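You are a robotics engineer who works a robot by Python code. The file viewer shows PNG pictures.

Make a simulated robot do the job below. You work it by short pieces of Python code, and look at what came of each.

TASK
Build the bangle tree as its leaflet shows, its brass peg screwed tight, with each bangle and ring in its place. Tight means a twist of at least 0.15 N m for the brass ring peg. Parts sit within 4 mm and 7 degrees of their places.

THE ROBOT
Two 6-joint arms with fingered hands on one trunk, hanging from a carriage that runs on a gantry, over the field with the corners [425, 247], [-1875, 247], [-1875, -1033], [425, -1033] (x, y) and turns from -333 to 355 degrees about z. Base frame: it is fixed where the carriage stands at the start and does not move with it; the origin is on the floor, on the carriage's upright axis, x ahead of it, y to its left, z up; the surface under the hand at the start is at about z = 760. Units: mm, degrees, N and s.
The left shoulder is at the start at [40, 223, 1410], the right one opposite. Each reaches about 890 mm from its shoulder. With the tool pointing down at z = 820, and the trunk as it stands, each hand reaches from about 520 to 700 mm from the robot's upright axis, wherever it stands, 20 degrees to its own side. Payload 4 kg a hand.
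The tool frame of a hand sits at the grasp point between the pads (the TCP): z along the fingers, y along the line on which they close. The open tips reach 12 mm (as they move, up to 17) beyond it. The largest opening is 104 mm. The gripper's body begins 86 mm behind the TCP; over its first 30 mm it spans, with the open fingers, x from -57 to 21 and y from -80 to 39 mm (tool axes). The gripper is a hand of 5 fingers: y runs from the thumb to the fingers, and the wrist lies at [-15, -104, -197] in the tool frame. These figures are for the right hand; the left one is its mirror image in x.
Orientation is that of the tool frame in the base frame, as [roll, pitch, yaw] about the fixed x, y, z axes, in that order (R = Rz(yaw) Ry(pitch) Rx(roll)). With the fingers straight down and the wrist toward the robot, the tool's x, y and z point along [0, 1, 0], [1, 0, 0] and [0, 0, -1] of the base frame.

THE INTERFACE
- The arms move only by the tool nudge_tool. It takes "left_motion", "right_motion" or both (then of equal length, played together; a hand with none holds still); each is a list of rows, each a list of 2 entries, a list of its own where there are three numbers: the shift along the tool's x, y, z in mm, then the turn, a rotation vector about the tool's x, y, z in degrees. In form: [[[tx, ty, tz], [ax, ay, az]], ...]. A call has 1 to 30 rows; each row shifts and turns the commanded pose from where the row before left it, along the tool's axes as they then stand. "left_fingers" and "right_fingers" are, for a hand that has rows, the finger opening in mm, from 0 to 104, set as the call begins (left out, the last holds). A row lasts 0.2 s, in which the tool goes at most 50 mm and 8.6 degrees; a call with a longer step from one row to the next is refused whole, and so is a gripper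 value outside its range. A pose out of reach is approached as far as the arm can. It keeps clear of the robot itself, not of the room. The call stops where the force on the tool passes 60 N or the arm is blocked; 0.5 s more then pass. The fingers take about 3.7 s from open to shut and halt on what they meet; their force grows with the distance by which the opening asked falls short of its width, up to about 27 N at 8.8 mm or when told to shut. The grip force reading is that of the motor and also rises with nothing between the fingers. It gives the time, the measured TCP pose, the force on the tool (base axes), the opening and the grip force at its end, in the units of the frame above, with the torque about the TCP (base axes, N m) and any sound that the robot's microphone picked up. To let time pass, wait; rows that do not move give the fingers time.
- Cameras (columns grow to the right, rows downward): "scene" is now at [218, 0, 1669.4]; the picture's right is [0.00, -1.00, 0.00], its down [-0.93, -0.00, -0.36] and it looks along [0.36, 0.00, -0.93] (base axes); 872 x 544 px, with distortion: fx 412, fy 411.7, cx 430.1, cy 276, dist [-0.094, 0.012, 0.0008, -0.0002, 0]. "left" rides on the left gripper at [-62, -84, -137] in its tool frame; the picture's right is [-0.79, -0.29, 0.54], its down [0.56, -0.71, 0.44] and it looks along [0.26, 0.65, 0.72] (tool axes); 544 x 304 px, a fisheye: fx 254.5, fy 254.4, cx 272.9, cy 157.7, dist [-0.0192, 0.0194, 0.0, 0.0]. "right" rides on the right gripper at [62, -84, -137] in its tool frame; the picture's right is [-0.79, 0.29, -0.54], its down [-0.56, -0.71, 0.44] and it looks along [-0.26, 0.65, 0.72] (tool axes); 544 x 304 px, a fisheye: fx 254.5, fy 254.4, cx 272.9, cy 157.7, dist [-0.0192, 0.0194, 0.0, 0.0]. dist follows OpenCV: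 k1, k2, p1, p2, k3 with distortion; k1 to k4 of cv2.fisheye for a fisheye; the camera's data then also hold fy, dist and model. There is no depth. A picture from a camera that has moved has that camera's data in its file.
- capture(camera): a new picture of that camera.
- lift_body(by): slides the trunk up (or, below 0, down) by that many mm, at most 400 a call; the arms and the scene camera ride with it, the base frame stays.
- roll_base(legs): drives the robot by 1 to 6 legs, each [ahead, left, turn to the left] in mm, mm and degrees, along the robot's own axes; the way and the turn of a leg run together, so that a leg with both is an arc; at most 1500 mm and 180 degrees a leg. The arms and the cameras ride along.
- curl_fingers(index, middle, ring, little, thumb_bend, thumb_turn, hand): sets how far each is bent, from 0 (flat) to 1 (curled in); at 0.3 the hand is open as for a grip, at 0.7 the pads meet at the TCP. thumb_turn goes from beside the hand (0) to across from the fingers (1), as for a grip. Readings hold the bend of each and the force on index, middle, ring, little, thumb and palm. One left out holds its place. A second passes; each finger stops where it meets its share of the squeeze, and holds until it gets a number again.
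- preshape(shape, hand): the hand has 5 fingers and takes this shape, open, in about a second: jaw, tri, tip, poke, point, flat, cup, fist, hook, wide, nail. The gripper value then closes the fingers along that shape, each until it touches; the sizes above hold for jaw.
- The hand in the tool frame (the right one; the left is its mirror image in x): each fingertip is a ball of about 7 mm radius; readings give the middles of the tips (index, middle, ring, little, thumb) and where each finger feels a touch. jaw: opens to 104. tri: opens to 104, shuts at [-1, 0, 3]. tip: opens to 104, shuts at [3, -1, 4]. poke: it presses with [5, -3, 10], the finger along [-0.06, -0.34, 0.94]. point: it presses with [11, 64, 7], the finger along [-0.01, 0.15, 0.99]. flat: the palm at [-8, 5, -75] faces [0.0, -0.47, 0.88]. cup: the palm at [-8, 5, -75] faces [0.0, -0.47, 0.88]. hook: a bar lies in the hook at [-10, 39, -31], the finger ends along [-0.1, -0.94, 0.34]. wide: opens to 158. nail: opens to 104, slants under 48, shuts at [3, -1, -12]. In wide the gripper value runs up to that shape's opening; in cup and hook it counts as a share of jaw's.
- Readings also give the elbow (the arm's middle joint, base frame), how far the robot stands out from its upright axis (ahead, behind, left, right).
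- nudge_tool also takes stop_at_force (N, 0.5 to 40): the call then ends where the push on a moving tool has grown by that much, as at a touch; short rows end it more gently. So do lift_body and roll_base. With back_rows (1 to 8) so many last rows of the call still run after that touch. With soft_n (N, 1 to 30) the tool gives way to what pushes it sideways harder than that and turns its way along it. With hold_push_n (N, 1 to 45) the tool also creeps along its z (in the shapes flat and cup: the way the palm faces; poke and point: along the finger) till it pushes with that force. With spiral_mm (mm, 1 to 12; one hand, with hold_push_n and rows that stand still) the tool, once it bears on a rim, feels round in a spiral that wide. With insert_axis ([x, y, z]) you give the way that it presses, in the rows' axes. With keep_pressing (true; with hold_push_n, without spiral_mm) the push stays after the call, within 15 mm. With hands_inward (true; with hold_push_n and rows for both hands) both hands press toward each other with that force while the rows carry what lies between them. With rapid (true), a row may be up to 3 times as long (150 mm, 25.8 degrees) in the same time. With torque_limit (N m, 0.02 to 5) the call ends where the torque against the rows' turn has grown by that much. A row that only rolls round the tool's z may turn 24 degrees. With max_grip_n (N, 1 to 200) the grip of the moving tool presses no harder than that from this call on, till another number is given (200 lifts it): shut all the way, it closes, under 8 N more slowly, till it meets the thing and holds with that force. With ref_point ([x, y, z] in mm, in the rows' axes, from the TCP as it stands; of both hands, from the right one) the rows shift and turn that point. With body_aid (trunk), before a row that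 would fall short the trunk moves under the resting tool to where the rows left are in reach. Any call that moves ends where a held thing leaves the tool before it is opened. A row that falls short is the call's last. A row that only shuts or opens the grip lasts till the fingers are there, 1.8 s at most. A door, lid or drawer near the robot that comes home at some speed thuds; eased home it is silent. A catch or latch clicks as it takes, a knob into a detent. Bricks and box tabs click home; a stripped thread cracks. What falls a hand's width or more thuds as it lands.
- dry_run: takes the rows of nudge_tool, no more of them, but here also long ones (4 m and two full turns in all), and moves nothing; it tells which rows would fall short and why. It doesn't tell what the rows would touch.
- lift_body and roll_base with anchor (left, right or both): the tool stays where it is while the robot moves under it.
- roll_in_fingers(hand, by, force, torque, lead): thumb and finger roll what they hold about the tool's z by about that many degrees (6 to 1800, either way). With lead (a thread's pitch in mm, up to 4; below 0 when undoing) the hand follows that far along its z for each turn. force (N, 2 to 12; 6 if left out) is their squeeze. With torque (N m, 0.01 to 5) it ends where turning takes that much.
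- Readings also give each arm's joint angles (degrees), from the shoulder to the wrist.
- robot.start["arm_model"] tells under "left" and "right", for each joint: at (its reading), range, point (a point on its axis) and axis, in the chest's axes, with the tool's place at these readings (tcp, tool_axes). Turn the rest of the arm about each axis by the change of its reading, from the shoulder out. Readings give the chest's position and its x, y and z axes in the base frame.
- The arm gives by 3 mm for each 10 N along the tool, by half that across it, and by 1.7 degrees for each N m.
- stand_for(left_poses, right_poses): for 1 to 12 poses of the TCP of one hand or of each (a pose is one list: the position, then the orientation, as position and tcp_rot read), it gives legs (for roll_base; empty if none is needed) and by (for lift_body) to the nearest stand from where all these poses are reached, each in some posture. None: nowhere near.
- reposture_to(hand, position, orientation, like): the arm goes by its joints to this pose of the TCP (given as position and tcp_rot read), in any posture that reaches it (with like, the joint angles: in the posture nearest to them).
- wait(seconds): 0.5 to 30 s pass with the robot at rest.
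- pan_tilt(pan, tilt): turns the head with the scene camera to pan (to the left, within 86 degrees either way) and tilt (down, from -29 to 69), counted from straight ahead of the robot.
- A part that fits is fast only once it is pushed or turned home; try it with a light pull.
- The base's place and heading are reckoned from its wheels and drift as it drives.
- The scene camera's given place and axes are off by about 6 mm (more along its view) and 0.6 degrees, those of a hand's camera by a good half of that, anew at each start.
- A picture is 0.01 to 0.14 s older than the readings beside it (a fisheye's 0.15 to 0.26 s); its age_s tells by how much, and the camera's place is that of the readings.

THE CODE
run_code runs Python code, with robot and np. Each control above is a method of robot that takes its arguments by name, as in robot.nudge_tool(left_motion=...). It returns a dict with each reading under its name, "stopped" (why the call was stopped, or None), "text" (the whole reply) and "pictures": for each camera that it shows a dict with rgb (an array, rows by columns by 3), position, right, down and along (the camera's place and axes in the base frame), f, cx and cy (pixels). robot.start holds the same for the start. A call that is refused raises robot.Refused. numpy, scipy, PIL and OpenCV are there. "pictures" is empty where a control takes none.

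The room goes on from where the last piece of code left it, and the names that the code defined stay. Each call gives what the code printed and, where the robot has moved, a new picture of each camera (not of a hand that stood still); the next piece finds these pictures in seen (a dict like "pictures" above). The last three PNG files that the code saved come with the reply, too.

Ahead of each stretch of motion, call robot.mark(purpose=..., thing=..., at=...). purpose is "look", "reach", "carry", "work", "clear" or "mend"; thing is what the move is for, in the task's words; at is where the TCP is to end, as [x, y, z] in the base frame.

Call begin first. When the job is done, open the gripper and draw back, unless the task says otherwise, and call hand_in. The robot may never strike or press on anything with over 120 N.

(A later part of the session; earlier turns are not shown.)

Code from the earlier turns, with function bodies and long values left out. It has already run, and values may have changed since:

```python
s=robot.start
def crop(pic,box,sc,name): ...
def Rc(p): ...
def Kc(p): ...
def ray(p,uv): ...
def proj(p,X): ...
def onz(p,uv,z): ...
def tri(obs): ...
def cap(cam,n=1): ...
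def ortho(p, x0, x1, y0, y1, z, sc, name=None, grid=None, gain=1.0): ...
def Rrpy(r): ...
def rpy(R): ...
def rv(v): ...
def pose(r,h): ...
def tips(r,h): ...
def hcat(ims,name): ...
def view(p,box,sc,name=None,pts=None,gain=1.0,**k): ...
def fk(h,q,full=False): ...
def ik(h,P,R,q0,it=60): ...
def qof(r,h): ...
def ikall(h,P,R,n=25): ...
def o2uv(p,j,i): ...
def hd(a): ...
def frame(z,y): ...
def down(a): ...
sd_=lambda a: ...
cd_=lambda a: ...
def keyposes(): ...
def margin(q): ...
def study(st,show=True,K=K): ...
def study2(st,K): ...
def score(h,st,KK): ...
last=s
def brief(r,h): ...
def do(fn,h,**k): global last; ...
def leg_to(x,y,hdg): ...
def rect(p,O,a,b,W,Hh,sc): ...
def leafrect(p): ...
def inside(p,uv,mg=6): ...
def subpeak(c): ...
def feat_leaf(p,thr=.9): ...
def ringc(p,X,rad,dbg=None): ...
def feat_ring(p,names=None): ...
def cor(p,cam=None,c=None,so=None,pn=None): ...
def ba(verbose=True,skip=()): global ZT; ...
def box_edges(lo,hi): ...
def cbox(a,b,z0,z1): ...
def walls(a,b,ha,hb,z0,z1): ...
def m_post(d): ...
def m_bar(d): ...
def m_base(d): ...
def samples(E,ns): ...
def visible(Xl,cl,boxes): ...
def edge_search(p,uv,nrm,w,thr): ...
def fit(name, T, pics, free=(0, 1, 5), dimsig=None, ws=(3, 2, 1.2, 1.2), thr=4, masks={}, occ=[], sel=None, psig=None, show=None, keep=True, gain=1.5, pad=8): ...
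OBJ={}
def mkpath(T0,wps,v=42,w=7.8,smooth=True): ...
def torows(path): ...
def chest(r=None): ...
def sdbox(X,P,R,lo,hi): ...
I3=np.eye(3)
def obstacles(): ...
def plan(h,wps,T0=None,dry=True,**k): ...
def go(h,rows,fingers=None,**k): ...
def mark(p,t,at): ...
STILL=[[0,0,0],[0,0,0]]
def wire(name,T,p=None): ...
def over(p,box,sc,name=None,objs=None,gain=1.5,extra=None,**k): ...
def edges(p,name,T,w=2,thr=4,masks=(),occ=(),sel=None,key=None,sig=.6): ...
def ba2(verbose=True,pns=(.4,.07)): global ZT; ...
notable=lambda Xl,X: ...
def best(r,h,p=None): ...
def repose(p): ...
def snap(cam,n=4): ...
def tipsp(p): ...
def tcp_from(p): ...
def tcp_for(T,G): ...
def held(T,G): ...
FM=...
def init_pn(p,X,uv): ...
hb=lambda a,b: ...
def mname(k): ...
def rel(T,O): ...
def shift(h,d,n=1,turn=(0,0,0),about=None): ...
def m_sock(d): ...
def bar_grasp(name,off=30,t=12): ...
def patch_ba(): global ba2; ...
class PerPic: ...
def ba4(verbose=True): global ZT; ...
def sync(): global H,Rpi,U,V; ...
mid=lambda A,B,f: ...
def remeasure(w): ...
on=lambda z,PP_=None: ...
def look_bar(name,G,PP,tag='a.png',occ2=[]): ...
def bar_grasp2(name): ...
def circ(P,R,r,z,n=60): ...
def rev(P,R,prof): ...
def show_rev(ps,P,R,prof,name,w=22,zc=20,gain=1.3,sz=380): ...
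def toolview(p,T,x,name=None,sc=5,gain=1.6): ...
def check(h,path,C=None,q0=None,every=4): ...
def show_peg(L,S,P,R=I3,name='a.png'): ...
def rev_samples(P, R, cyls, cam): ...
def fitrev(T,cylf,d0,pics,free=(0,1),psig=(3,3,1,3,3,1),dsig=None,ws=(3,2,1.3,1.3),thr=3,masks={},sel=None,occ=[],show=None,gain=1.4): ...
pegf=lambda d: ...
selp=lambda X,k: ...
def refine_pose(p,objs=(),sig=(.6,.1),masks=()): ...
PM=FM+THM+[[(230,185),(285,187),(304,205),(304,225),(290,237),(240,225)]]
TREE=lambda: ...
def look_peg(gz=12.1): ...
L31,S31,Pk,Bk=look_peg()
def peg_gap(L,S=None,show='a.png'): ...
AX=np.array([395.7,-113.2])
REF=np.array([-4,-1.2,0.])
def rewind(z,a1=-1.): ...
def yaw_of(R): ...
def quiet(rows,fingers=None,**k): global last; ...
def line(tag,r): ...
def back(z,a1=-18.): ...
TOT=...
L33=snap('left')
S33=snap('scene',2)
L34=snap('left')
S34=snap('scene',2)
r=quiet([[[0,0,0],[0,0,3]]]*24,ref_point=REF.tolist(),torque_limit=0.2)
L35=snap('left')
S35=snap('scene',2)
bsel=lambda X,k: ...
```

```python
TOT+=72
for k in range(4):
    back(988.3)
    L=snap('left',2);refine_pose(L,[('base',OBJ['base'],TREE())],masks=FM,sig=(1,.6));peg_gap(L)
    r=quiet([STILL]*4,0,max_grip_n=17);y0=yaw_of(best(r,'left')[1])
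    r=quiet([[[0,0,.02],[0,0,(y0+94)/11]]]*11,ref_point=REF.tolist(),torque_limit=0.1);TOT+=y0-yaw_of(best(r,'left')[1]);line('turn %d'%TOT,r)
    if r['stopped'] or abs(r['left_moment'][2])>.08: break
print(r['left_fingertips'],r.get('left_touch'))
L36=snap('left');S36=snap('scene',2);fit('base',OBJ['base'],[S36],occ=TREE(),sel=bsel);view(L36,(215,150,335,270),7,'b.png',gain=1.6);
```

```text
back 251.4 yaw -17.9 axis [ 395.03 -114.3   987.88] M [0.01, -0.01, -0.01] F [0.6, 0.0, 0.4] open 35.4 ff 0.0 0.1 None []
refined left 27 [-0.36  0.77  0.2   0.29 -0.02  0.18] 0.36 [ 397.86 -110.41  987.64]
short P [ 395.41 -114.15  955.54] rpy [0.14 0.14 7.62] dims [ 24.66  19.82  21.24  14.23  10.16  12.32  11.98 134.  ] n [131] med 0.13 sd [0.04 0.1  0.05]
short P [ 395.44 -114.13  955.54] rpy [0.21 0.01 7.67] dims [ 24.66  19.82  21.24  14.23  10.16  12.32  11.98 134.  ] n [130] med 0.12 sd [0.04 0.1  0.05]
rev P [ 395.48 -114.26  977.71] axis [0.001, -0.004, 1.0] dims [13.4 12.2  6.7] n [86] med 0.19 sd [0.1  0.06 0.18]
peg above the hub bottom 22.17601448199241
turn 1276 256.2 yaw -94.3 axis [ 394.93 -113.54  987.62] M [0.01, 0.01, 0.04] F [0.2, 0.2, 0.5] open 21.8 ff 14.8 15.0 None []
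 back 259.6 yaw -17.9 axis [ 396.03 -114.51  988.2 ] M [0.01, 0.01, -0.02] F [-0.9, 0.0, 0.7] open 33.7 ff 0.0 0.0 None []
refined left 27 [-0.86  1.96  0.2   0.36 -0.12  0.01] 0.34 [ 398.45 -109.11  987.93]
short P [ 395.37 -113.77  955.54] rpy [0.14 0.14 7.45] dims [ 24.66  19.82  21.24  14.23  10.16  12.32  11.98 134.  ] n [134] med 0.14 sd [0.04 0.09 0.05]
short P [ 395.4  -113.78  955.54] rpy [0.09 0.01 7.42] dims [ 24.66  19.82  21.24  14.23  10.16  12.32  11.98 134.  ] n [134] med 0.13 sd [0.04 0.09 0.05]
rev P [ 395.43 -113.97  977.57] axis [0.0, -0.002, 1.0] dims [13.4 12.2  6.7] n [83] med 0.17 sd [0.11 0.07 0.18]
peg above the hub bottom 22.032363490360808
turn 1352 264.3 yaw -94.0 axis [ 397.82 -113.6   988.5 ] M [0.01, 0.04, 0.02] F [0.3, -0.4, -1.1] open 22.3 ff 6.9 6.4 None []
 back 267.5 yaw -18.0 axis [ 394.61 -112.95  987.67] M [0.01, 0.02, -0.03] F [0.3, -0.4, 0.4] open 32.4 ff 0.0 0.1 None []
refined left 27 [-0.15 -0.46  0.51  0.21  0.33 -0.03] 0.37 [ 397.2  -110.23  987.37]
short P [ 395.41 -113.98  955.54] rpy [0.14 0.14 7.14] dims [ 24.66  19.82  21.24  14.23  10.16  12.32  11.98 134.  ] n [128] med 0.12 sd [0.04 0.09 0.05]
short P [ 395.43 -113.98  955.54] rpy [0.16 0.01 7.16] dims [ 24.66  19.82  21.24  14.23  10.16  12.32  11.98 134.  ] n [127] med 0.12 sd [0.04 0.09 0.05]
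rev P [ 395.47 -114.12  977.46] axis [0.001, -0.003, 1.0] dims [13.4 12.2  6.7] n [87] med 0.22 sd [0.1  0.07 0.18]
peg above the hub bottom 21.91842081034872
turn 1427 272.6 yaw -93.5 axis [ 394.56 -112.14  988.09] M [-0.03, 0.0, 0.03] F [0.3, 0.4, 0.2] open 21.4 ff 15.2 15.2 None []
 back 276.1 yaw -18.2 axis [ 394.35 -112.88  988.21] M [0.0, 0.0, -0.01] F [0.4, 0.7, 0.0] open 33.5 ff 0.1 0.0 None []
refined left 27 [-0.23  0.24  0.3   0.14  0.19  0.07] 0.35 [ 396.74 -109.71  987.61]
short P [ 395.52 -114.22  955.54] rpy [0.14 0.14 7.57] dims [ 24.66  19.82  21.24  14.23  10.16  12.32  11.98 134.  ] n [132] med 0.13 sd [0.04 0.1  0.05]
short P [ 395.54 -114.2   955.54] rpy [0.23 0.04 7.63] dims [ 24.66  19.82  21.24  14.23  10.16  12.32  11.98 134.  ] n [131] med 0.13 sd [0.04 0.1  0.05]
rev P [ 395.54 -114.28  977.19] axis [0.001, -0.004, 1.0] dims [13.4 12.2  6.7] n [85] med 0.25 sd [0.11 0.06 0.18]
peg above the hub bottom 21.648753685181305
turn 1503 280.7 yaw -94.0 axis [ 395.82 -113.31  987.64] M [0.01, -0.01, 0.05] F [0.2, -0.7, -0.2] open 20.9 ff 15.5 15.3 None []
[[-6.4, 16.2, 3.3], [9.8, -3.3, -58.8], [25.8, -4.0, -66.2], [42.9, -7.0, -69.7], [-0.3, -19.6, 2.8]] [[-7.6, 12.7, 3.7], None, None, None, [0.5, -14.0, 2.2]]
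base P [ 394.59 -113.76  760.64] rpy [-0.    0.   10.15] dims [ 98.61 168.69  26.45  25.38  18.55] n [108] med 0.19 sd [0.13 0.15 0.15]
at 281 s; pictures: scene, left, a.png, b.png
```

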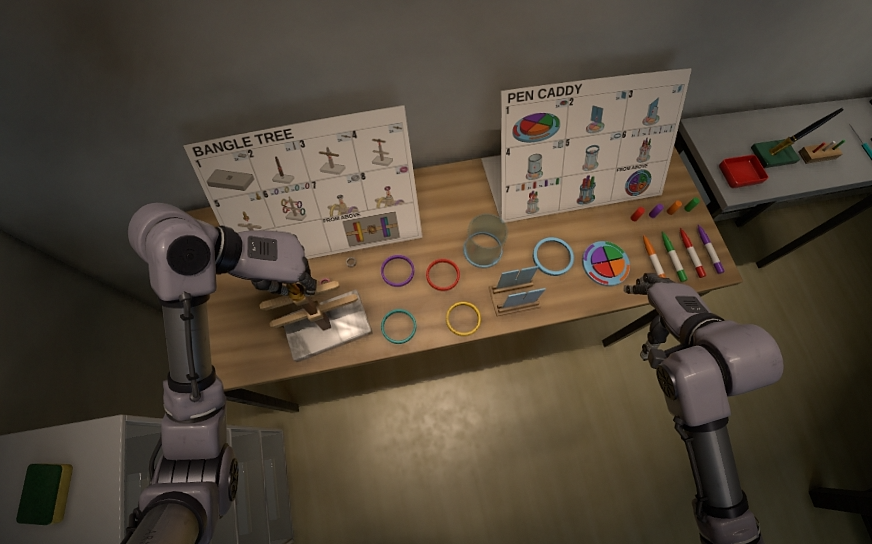

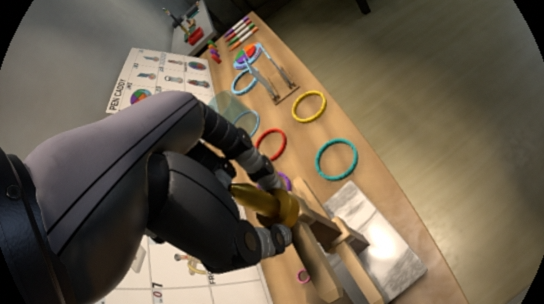

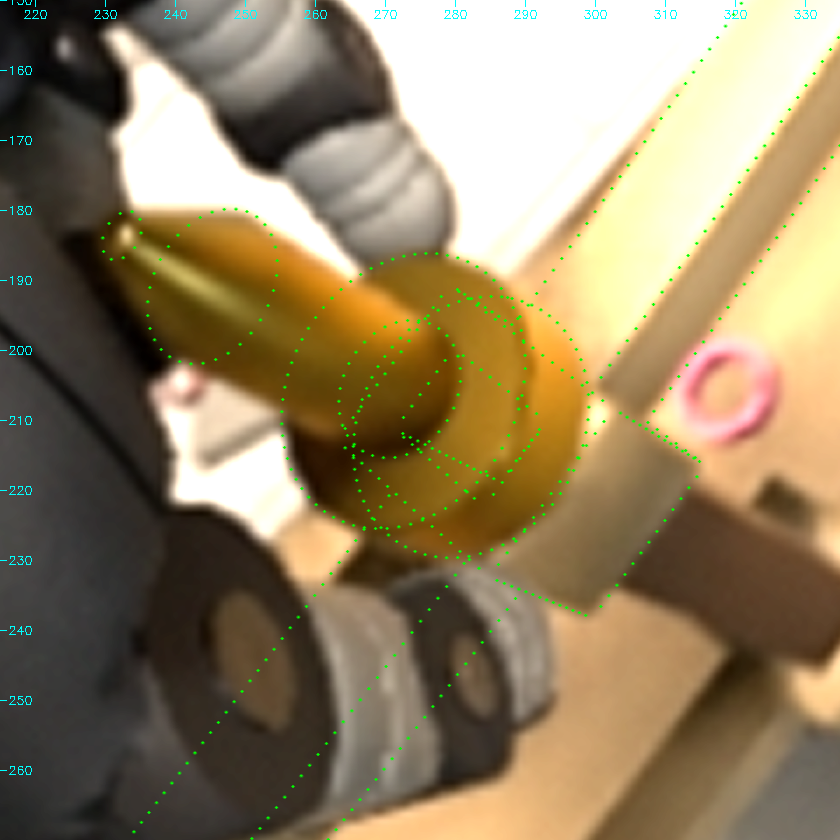

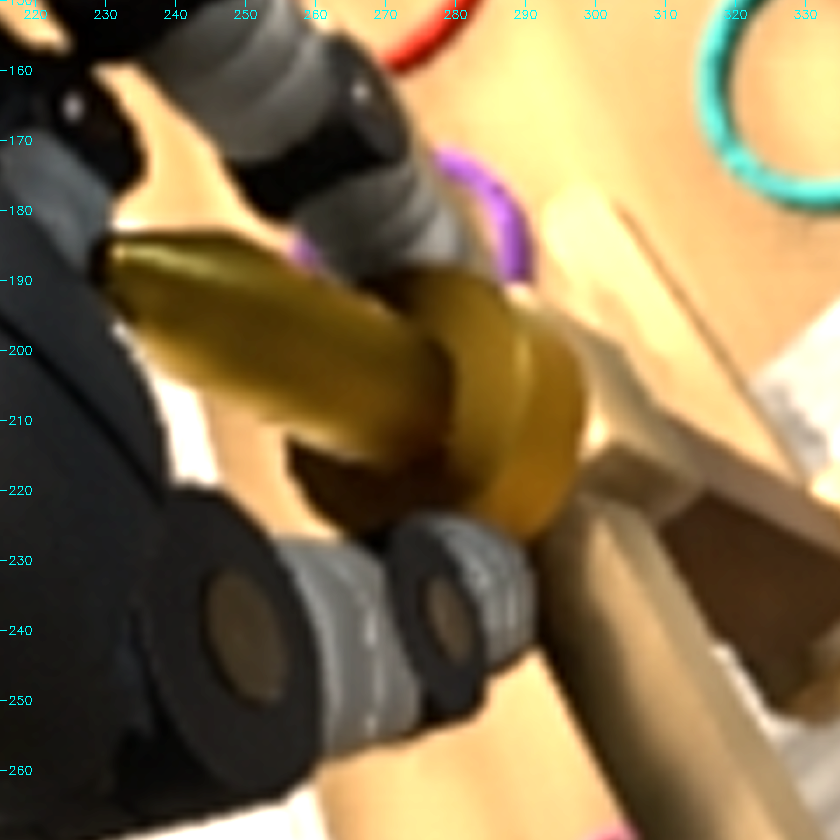

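```python
for k in range(5):
    back(988.)
    L=snap('left',2);refine_pose(L,[('base',OBJ['base'],TREE())],masks=FM,sig=(1,.6));peg_gap(L)
    r=quiet([STILL]*4,0,max_grip_n=17);y0=yaw_of(best(r,'left')[1])
    r=quiet([[[0,0,.02],[0,0,(y0+94)/11]]]*11,ref_point=REF.tolist(),torque_limit=0.1);TOT+=y0-yaw_of(best(r,'left')[1]);line('turn %d'%TOT,r)
    if r['stopped'] or abs(r['left_moment'][2])>.08: break
print(r['left_fingertips'],r.get('left_touch'))
L36=snap('left');S36=snap('scene',2);fit('base',OBJ['base'],[S36],occ=TREE(),sel=bsel);view(L36,(215,150,335,270),7,'b.png',gain=1.6);
```

```text
back 284.0 yaw -17.8 axis [ 396.05 -112.24  989.15] M [-0.01, 0.0, 0.01] F [-0.2, 0.2, 0.5] open 35.3 ff 0.0 0.0 None []
refined left 27 [-0.15  0.66 -0.4   0.15  0.27  0.04] 0.4 [ 397.78 -108.76  988.62]
short P [ 395.93 -113.38  955.54] rpy [0.14 0.14 6.09] dims [ 24.66  19.82  21.24  14.23  10.16  12.32  11.98 134.  ] n [128] med 0.14 sd [0.04 0.1  0.05]
short P [ 395.92 -113.39  955.54] rpy [-0.01  0.19  6.  ] dims [ 24.66  19.82  21.24  14.23  10.16  12.32  11.98 134.  ] n [127] med 0.14 sd [0.04 0.1  0.05]
rev P [ 395.99 -113.37  976.82] axis [0.003, 0.0, 1.0] dims [13.4 12.2  6.7] n [87] med 0.17 sd [0.1  0.05 0.17]
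peg above the hub bottom 21.283036480947885
turn 1579 289.5 yaw -94.3 axis [ 396.56 -113.84  989.04] M [-0.03, -0.03, 0.0] F [1.0, -2.4, -1.1] open 7.2 ff 0.0 0.0 stopped in row 11 (left hand): the held thing left the tool; the commanded pose is now the measured one [('stopped in row 11 (left hand)', 'the held thing left the tool; the commanded pose is now the measured one')]
[[-6.2, 5.4, 0.9], [9.9, -3.7, -50.5], [26.2, -6.5, -58.8], [41.9, -10.1, -65.3], [1.8, 4.7, -2.2]] None
base P [ 393.59 -113.32  760.64] rpy [-0.    0.    9.83] dims [ 98.61 168.69  26.45  25.38  18.55] n [108] med 0.19 sd [0.14 0.18 0.16]
at 290 s; pictures: scene, left, a.png, b.png
```

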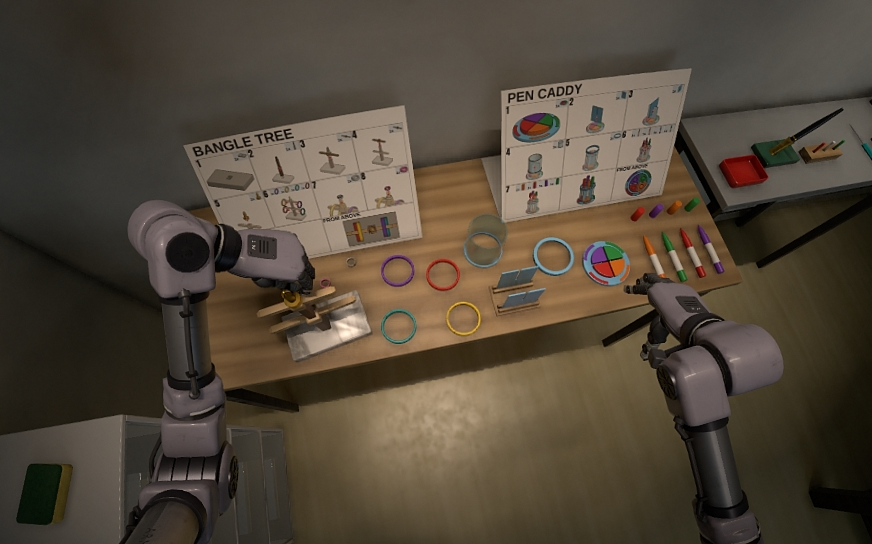

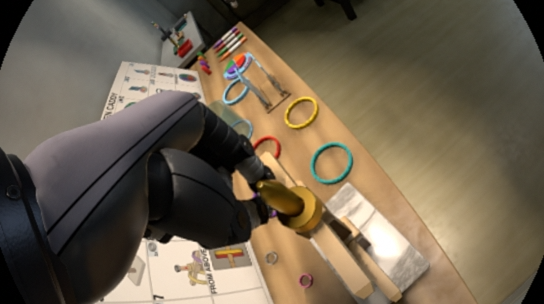

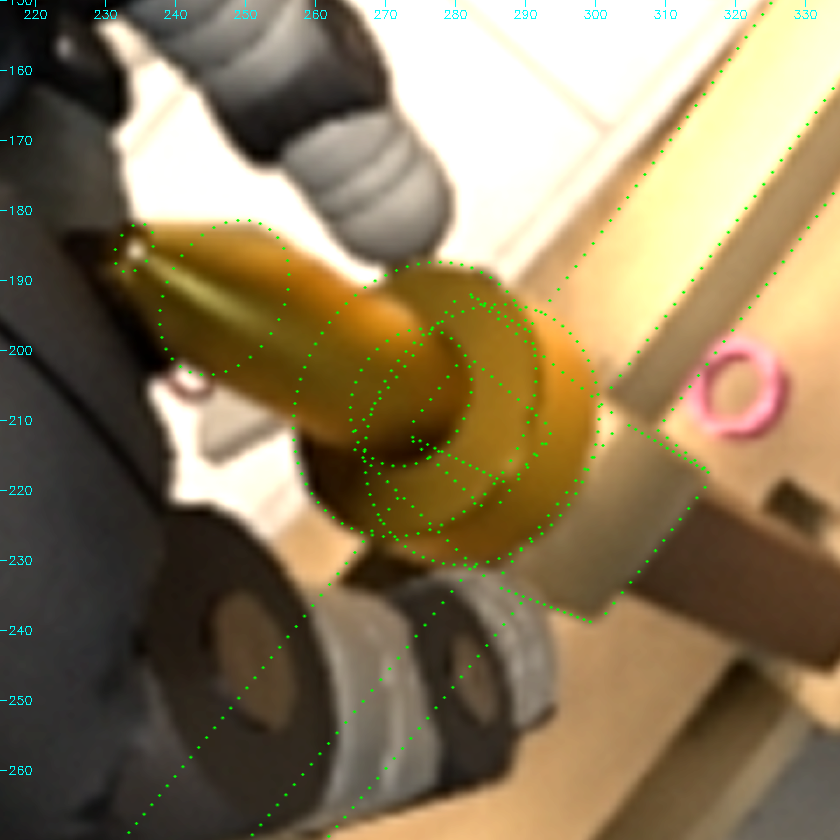

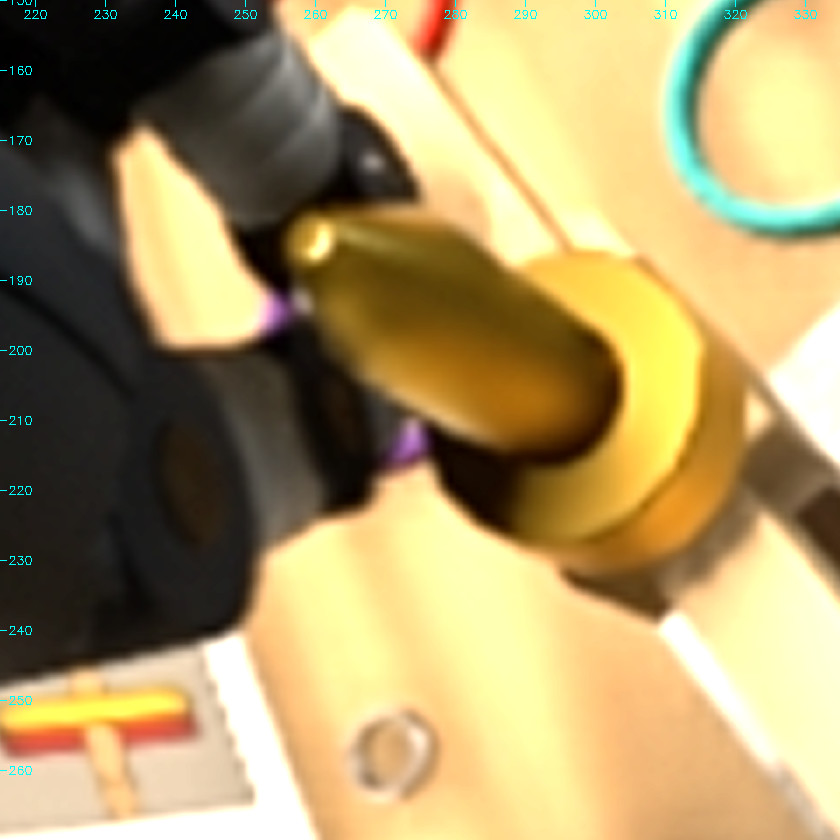

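```python
print(onz(cor(L36),[(296,206)],989)[0])
T=best(last,'left');mark('mend','brass peg',T[0]+T[1][:,0]*17)
r=go('left',[[[1.7,0,0],[0,0,0]]]*10+[STILL]*2)
L37=snap('left');S37=snap('scene',2);fit('base',OBJ['base'],[S37],occ=TREE(),sel=bsel)
refine_pose(L37,[],masks=FM,sig=(.6,.15))
b=fit('base',OBJ['base'],[L37],occ=TREE(),sel=bsel)
over(L37,(230,140,440,304),6,'a.png',gain=1.4,ticks=20);over(S37,(250,260,380,370),8,'b.png',gain=1.4);
```

```text
[ 381.5  -104.93  989.  ]
t 292.9 stop: None | P [417.0, -115.7, 988.6] rot [-180.0, -0.4, -4.2] F [0.6, -0.4, 0.5] M [-0.03, 0.0, 0.02] open 0.2 gf 3.1 ff [0.0, 0.0, 0.0, 0.1, 0.1, 0.0] q [19.3, 14.2, 0.0, 110.6, 56.4, -112.5, -55.1] chest [-86.8, -240.6, 1350.4]
   extra {'left_mean force': [0.09, 0.12, 0.07], 'right_mean force': [-0.37, -0.15, 0.13], "left joints allow a turn about the tool's z of": [0.0, -80.0]}
base P [ 393.71 -113.7   760.64] rpy [-0.    0.    9.78] dims [ 98.61 168.69  26.45  25.38  18.55] n [108] med 0.2 sd [0.14 0.17 0.15]
refined left 10 [-0.06 -0.06  0.66 -0.01 -0.    0.01] 0.24 [ 417.3  -115.35  988.87]
base P [ 393.88 -112.83  760.64] rpy [-0.    0.    9.68] dims [ 98.61 168.69  26.45  25.38  18.55] n [91] med 0.13 sd [0.08 0.11 0.11]
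at 293 s; pictures: scene, left, a.png, b.png
```

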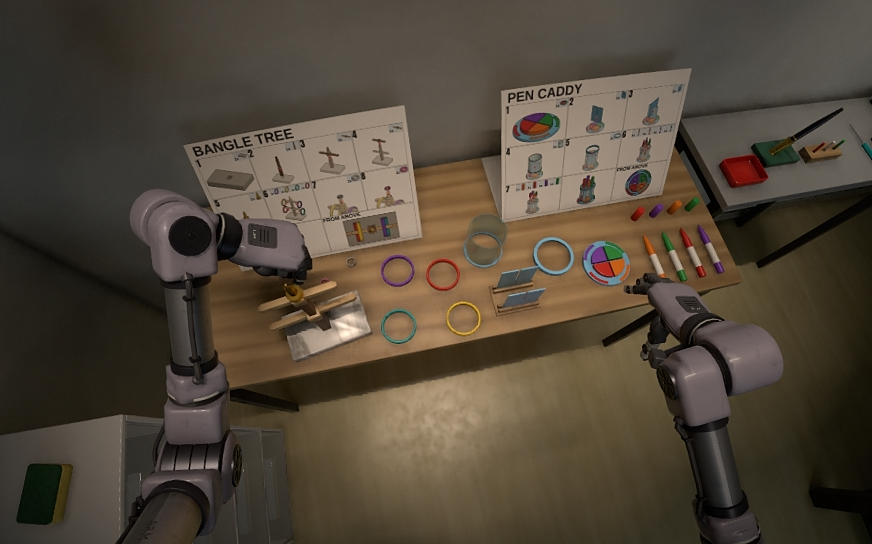

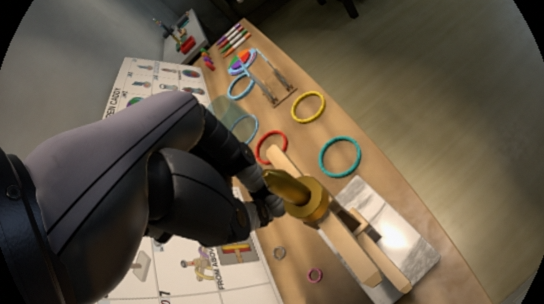

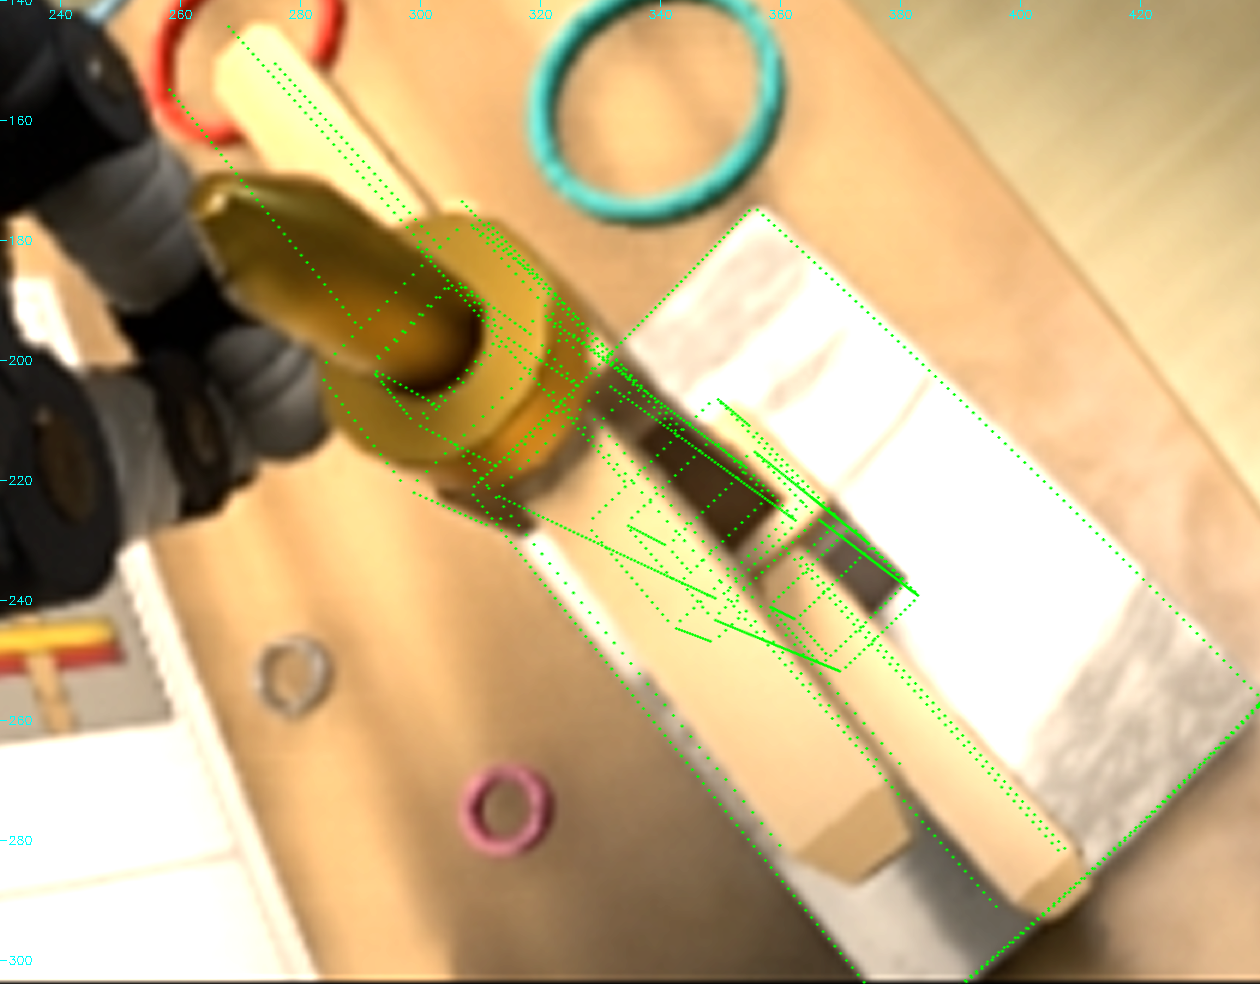

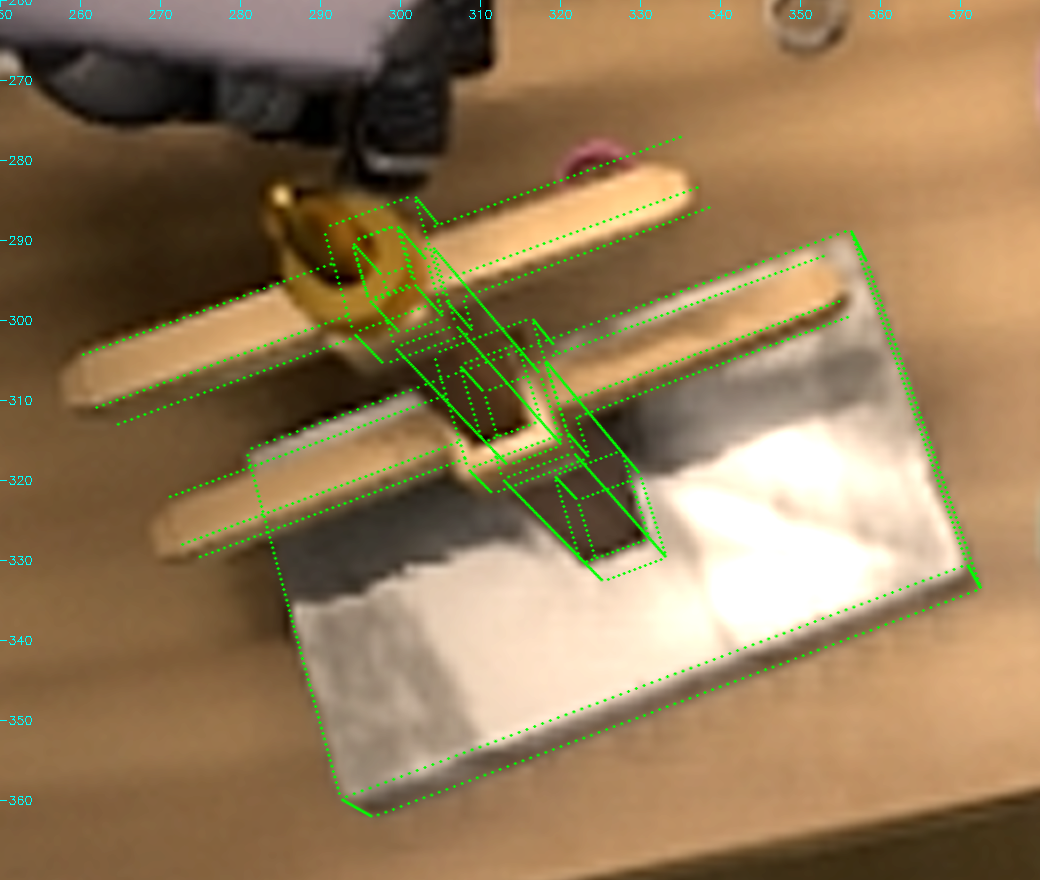

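```python
dB=np.array([-1.15,.1,0])
for k in ('base','post','long','short'): OBJ[k]=(OBJ[k][0]+dB,OBJ[k][1])
AX=np.array([394.3,-113.6]);REF=np.array([1.0,0,0.])
mark('mend','brass peg',np.r_[AX,988])
r=do('preshape','left',shape='tri',hand='left')
T0=best(last,'left');R1=down(-19);c=np.r_[AX,987.6];Rm=mid(T0[1],R1,.4)
rows=torows(mkpath(T0,[(c-Rm@REF,Rm,6),(c-R1@REF,R1)]))
r=go('left',rows+[STILL]*2,38);line('at',r);print(r['left_fingertips'])
L38=snap('left');refine_pose(L38,[('base',OBJ['base'],TREE())],masks=FM);Bk,Pk=peg_gap(L38);print(rel(tcp_from(L38),(Pk,I3))[0])
```

```text
t 293.8 stop: None | P [416.9, -115.8, 988.5] rot [179.9, -0.4, -4.2] F [0.4, 0.8, 0.2] M [0.0, 0.0, 0.0] open 95.1 gf 0.1 ff [0.0, 0.1, 0.0, 0.0, 0.1, 0.1] q [19.2, 14.2, 0.0, 110.6, 56.4, -112.5, -55.1] chest [-86.8, -240.6, 1350.4]
t 297.0 stop: None | P [392.1, -114.6, 987.1] rot [-179.7, -0.1, 71.2] F [0.3, -0.4, -0.4] M [0.0, -0.01, 0.0] open 38.9 gf 0.1 ff [0.1, 0.0, 0.0, 0.1, 0.0, 0.0] q [3.8, -11.0, 0.0, 127.4, -5.3, -94.6, -11.9] chest [-86.9, -240.6, 1350.4]
   extra {'left_mean force': [-0.09, 0.03, -0.13], 'right_mean force': [-0.13, -0.36, 0.55], "left joints allow a turn about the tool's z of": [80.0, 0.0]}
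at 297.0 yaw -18.8 axis [ 392.8  -113.29  987.34] M [0.0, -0.01, 0.0] F [0.3, -0.4, -0.4] open 38.9 ff 0.1 0.0 None []
[[-8.2, 26.0, 3.6], [9.5, 25.8, 3.4], [25.9, -7.3, -55.9], [41.8, -9.6, -61.0], [-0.1, -26.8, 3.1]]
refined left 27 [-0.91 -0.9   0.87  0.1  -0.05  0.08] 0.39 [ 393.91 -113.75  987.55]
short P [ 394.82 -114.19  955.54] rpy [0.14 0.14 7.4 ] dims [ 24.66  19.82  21.24  14.23  10.16  12.32  11.98 134.  ] n [115] med 0.13 sd [0.05 0.21 0.05]
short P [ 394.81 -114.16  955.54] rpy [0.27 0.17 7.48] dims [ 24.66  19.82  21.24  14.23  10.16  12.32  11.98 134.  ] n [116] med 0.13 sd [0.05 0.2  0.05]
rev P [ 394.9  -113.98  976.7 ] axis [0.004, -0.004, 1.0] dims [13.4 12.2  6.7] n [78] med 0.2 sd [0.1  0.07 0.18]
peg above the hub bottom 21.16804657458954
[ 0.08  1.05 10.84]
at 297 s; pictures: scene, left, a.png
```

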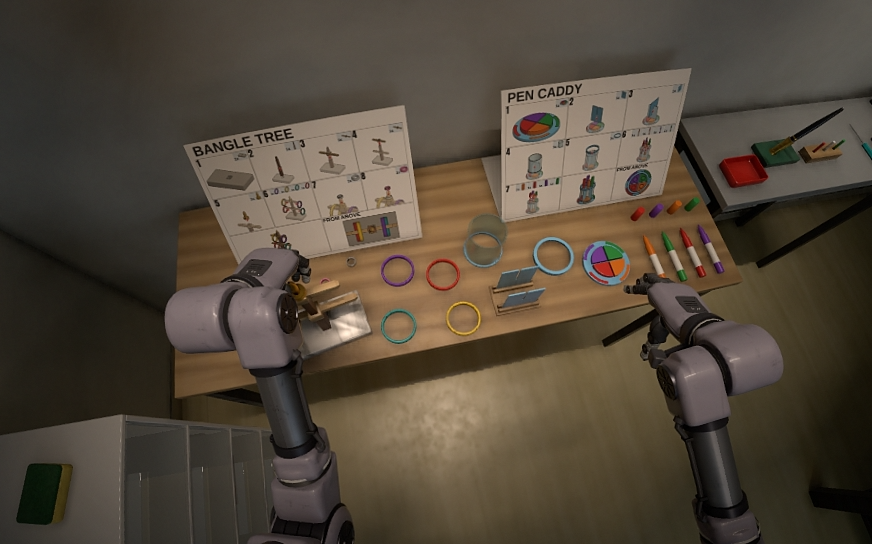

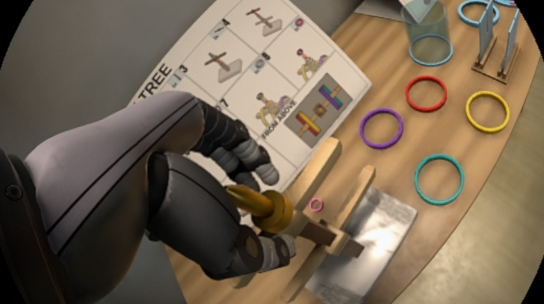

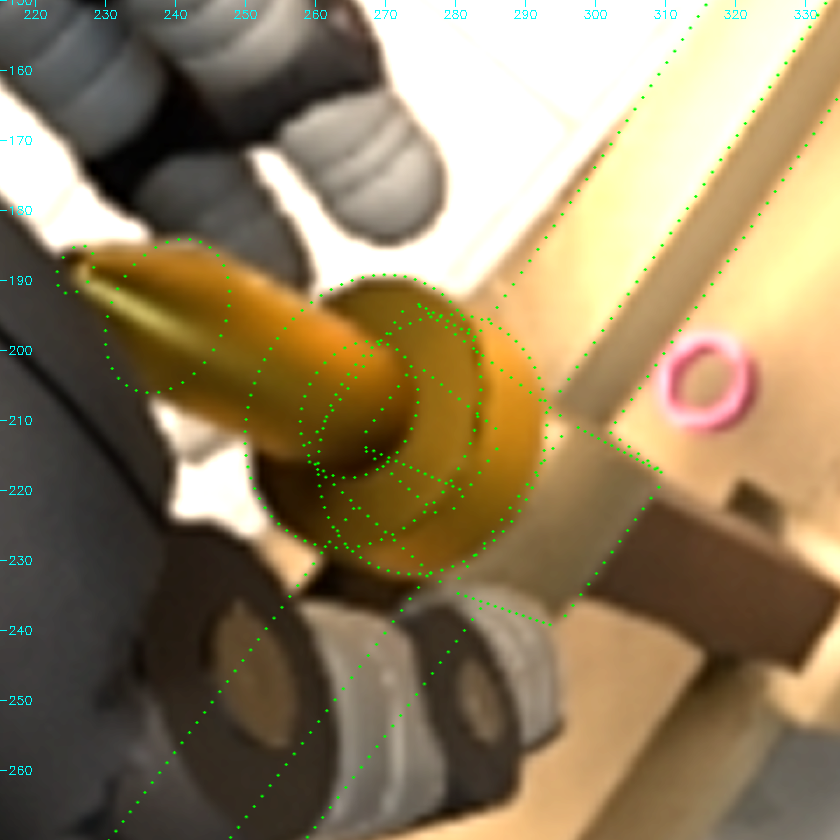

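```python
REF=np.array([.6,.3,0.])
mark('work','brass peg',np.r_[AX,988])
r=quiet([STILL]*6,0,max_grip_n=200);line('grip',r);print(r['left_fingertips'],r.get('left_touch'),r['left_finger forces'])
if r['left_finger forces'][4]>12:
    r=quiet([[[0,0,0],[0,0,4.4]]]*17,ref_point=REF.tolist(),torque_limit=0.17);line('turn',r);print(r['left_fingertips'],r.get('left_touch'),r['left_finger forces'])
L39=snap('left');S39=snap('scene',2);fit('base',OBJ['base'],[S39],occ=TREE(),sel=bsel);view(L39,(215,150,335,270),7,'b.png',gain=1.6);
```

```text
grip 299.3 yaw -19.0 axis [ 393.2  -113.9   987.17] M [-0.02, -0.02, -0.04] F [0.5, -0.1, -0.7] open 15.7 ff 10.8 24.4 None []
[[-6.6, 13.6, 2.8], [10.1, 17.3, 4.0], [26.5, -5.2, -64.9], [41.6, -8.4, -70.1], [1.3, -17.4, 3.3]] [[-4.0, 10.9, 3.5], [10.1, 13.1, 4.4], None, None, [1.0, -12.9, 2.8]] [10.8, 13.4, 0.0, 0.0, 24.4, 0.0]
turn 301.1 yaw -40.1 axis [ 394.76 -114.76  987.27] M [0.0, -0.05, 0.2] F [-0.2, -1.3, 0.2] open 15.5 ff 13.4 28.3 stopped in row 6 (left hand): the torque grew by the amount asked; the commanded pose is now the measured one [('stopped in row 6 (left hand)', 'the torque grew by the amount asked; the commanded pose is now the measured one')]
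[[-7.2, 13.7, 4.2], [10.0, 14.3, 4.0], [27.8, -3.4, -66.1], [43.1, -6.9, -70.0], [-3.9, -17.6, 2.6]] [[-5.1, 10.0, 3.7], [7.7, 12.1, 6.5], None, None, [-2.1, -12.3, 1.8]] [13.4, 17.9, 0.0, 0.1, 28.3, 0.1]
base P [ 393.18 -113.52  760.64] rpy [-0.    0.   10.25] dims [ 98.61 168.69  26.45  25.38  18.55] n [108] med 0.19 sd [0.16 0.15 0.17]
at 301 s; pictures: scene, left, b.png
```

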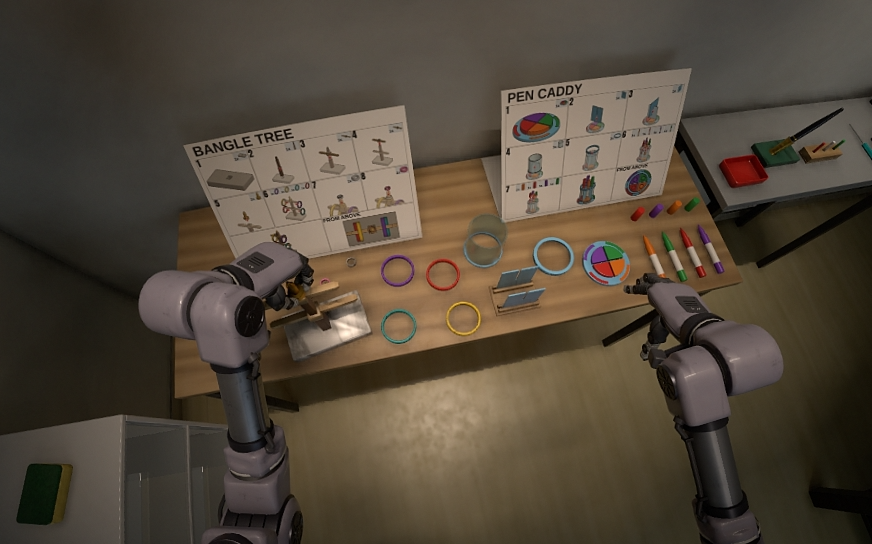

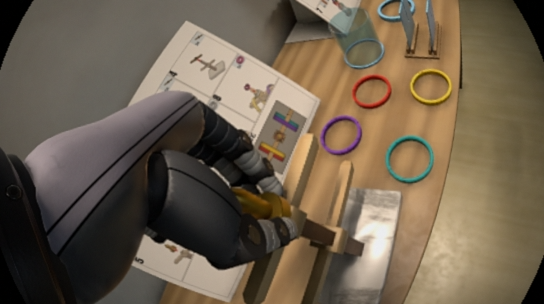

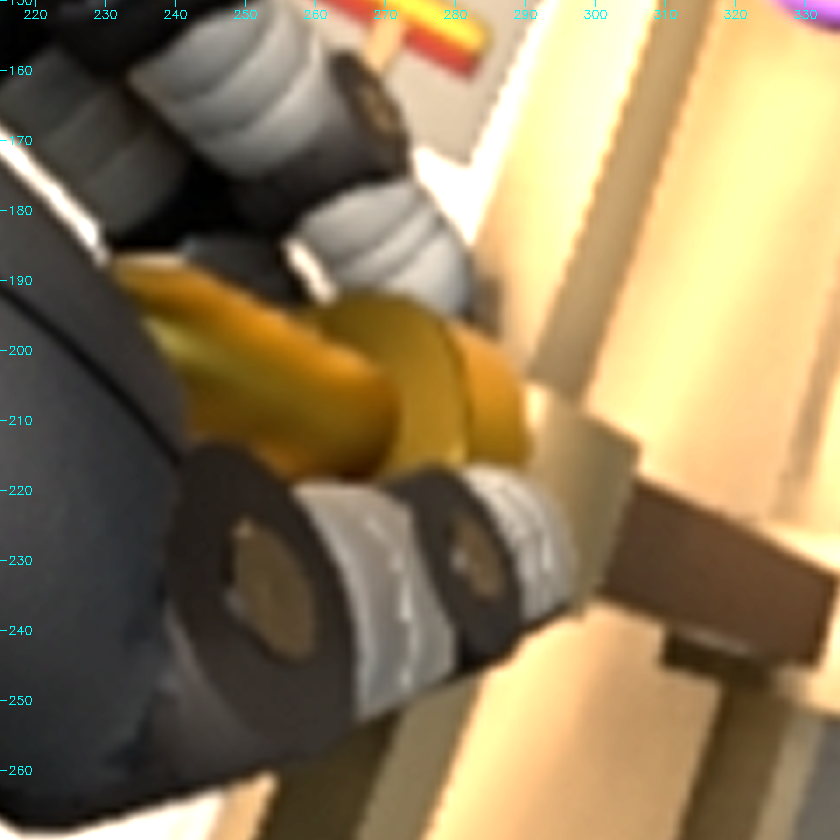

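```python
c=[robot.capture(camera='left') for i in range(6)];print([x.get('left_moment') for x in c])
r=do('wait','left',seconds=0.5)
c=[robot.capture(camera='left') for i in range(6)];print([x.get('left_moment') for x in c])
```

```text
[None, None, None, None, None, None]
t 301.7 stop: None | P [394.0, -115.5, 987.1] rot [-179.9, -0.5, 50.1] F [0.4, -1.0, 0.6] M [-0.01, -0.07, 0.24] open 15.1 gf 26.6 ff [13.6, 20.7, 0.0, 0.0, 29.9, 0.0] q [4.9, 0.7, 0.0, 127.9, 16.9, -98.6, -20.2] chest [-86.8, -240.7, 1350.4]
   extra {'left_mean force': [0.14, -0.88, 0.32], 'left_touch': [[-5.2, 10.4, 3.8], [6.7, 12.1, 8.0], None, None, [-1.6, -11.7, 3.4]], 'right_mean force': [-0.16, -0.16, -0.12]}
[None, None, None, None, None, None]
at 302 s; pictures: scene
```

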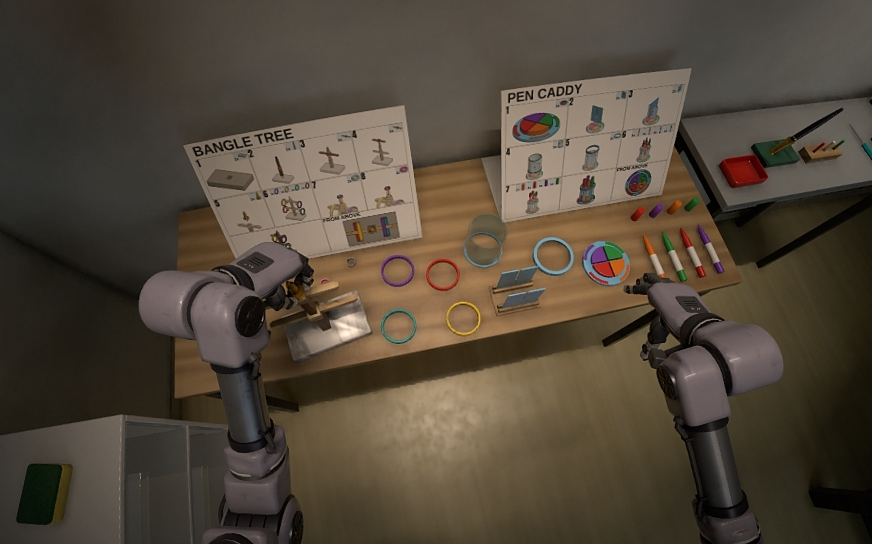

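```python
print(r['left_fingertips'])
L40=snap('left');refine_pose(L40,[('base',OBJ['base'],TREE())],masks=FM)
Bk=fit('short',Bk,[L40],free=(0,1,5),masks={0:PM+[[(240,212),(290,213),(299,240),(250,262)]]},ws=(5,3,2,1.5,1.2));T=tcp_from(L40)
for X in (r['left_fingertips'][0],r['left_fingertips'][1],r['left_fingertips'][4],r['left_touch'][0],r['left_touch'][1],r['left_touch'][4]): print((T[0]+T[1]@X-Bk[0])@Bk[1])
fit('long',OBJ['long'],[L40],free=(0,1,5),masks={0:PM},occ=[('short',Bk),('post',OBJ['post'])],ws=(4,3,2,1.2))
over(L40,(215,110,375,290),5,'a.png',dict(short=Bk),gain=1.4);
```

```text
[[-7.2, 13.7, 4.2], [10.0, 14.3, 4.0], [27.8, -3.4, -66.1], [43.1, -6.9, -70.0], [-3.9, -17.6, 2.6]]
refined left 15 [-0.44  0.43  0.67 -0.    0.13  0.13] 0.42 [ 394.81 -114.1   986.71]
short P [ 395.88 -112.52  955.54] rpy [0.27 0.17 5.26] dims [ 24.66  19.82  21.24  14.23  10.16  12.32  11.98 134.  ] n [126] med 0.15 sd [0.04 0.25 0.05]
[  3.22 -16.13  26.97]
[15.88 -4.48 27.26]
[-16.43   8.45  28.52]
[  2.32 -12.38  27.37]
[12.01 -5.22 23.24]
[-10.65   5.87  27.74]
long P [ 395.16 -112.86  865.34] rpy [0.14 0.14 8.22] dims [ 29.99  24.09  21.09  20.11  14.26  12.19  11.67 164.  ] n [253] med 0.15 sd [0.04 0.06 0.05]
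at 302 s; pictures: a.png
```

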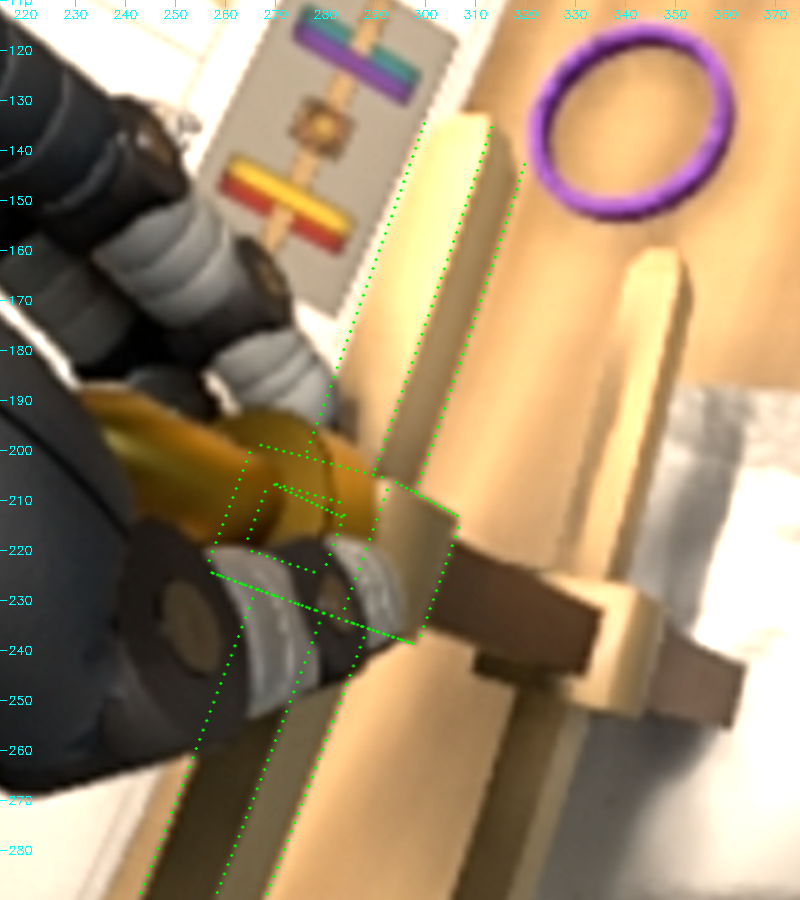

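```python
AX=np.array([394.6,-113.8])
r=quiet([STILL]*3,36);line('open',r)
L41=snap('left');refine_pose(L41,[('base',OBJ['base'],TREE())],masks=FM)
B41=fit('short',Bk,[L41],free=(0,1,5),masks={0:PM},ws=(5,3,2,1.5,1.2));fit('long',OBJ['long'],[L41],free=(0,1,5),masks={0:PM},occ=[('short',B41),('post',OBJ['post'])],ws=(4,3,2,1.2))
T=tcp_from(L41);d=np.r_[B41[0][:2],989.6]-T[0]-T[1]@REF;print(d)
r=quiet(shift('left',d*[.7,.7,1],1)+[STILL]*2);line('up',r)
```

```text
open 303.4 yaw -40.5 axis [ 394.55 -114.4   987.21] M [0.01, -0.01, 0.01] F [-0.2, 0.1, 0.3] open 36.2 ff 0.1 0.0 None []
refined left 16 [-0.86 -0.04  0.98  0.03  0.02  0.08] 0.36 [ 394.83 -113.96  986.75]
short P [ 394.79 -113.58  955.54] rpy [0.27 0.17 5.87] dims [ 24.66  19.82  21.24  14.23  10.16  12.32  11.98 134.  ] n [136] med 0.14 sd [0.04 0.09 0.05]
long P [ 394.6  -113.53  865.34] rpy [0.14 0.14 8.64] dims [ 29.99  24.09  21.09  20.11  14.26  12.19  11.67 164.  ] n [253] med 0.15 sd [0.04 0.06 0.05]
[-0.65  0.12  2.85]
up 304.1 yaw -40.5 axis [ 393.74 -114.08  990.57] M [0.02, -0.01, 0.01] F [0.1, 0.1, 0.3] open 36.2 ff 0.0 0.0 None []
at 304 s; pictures: scene, left
```

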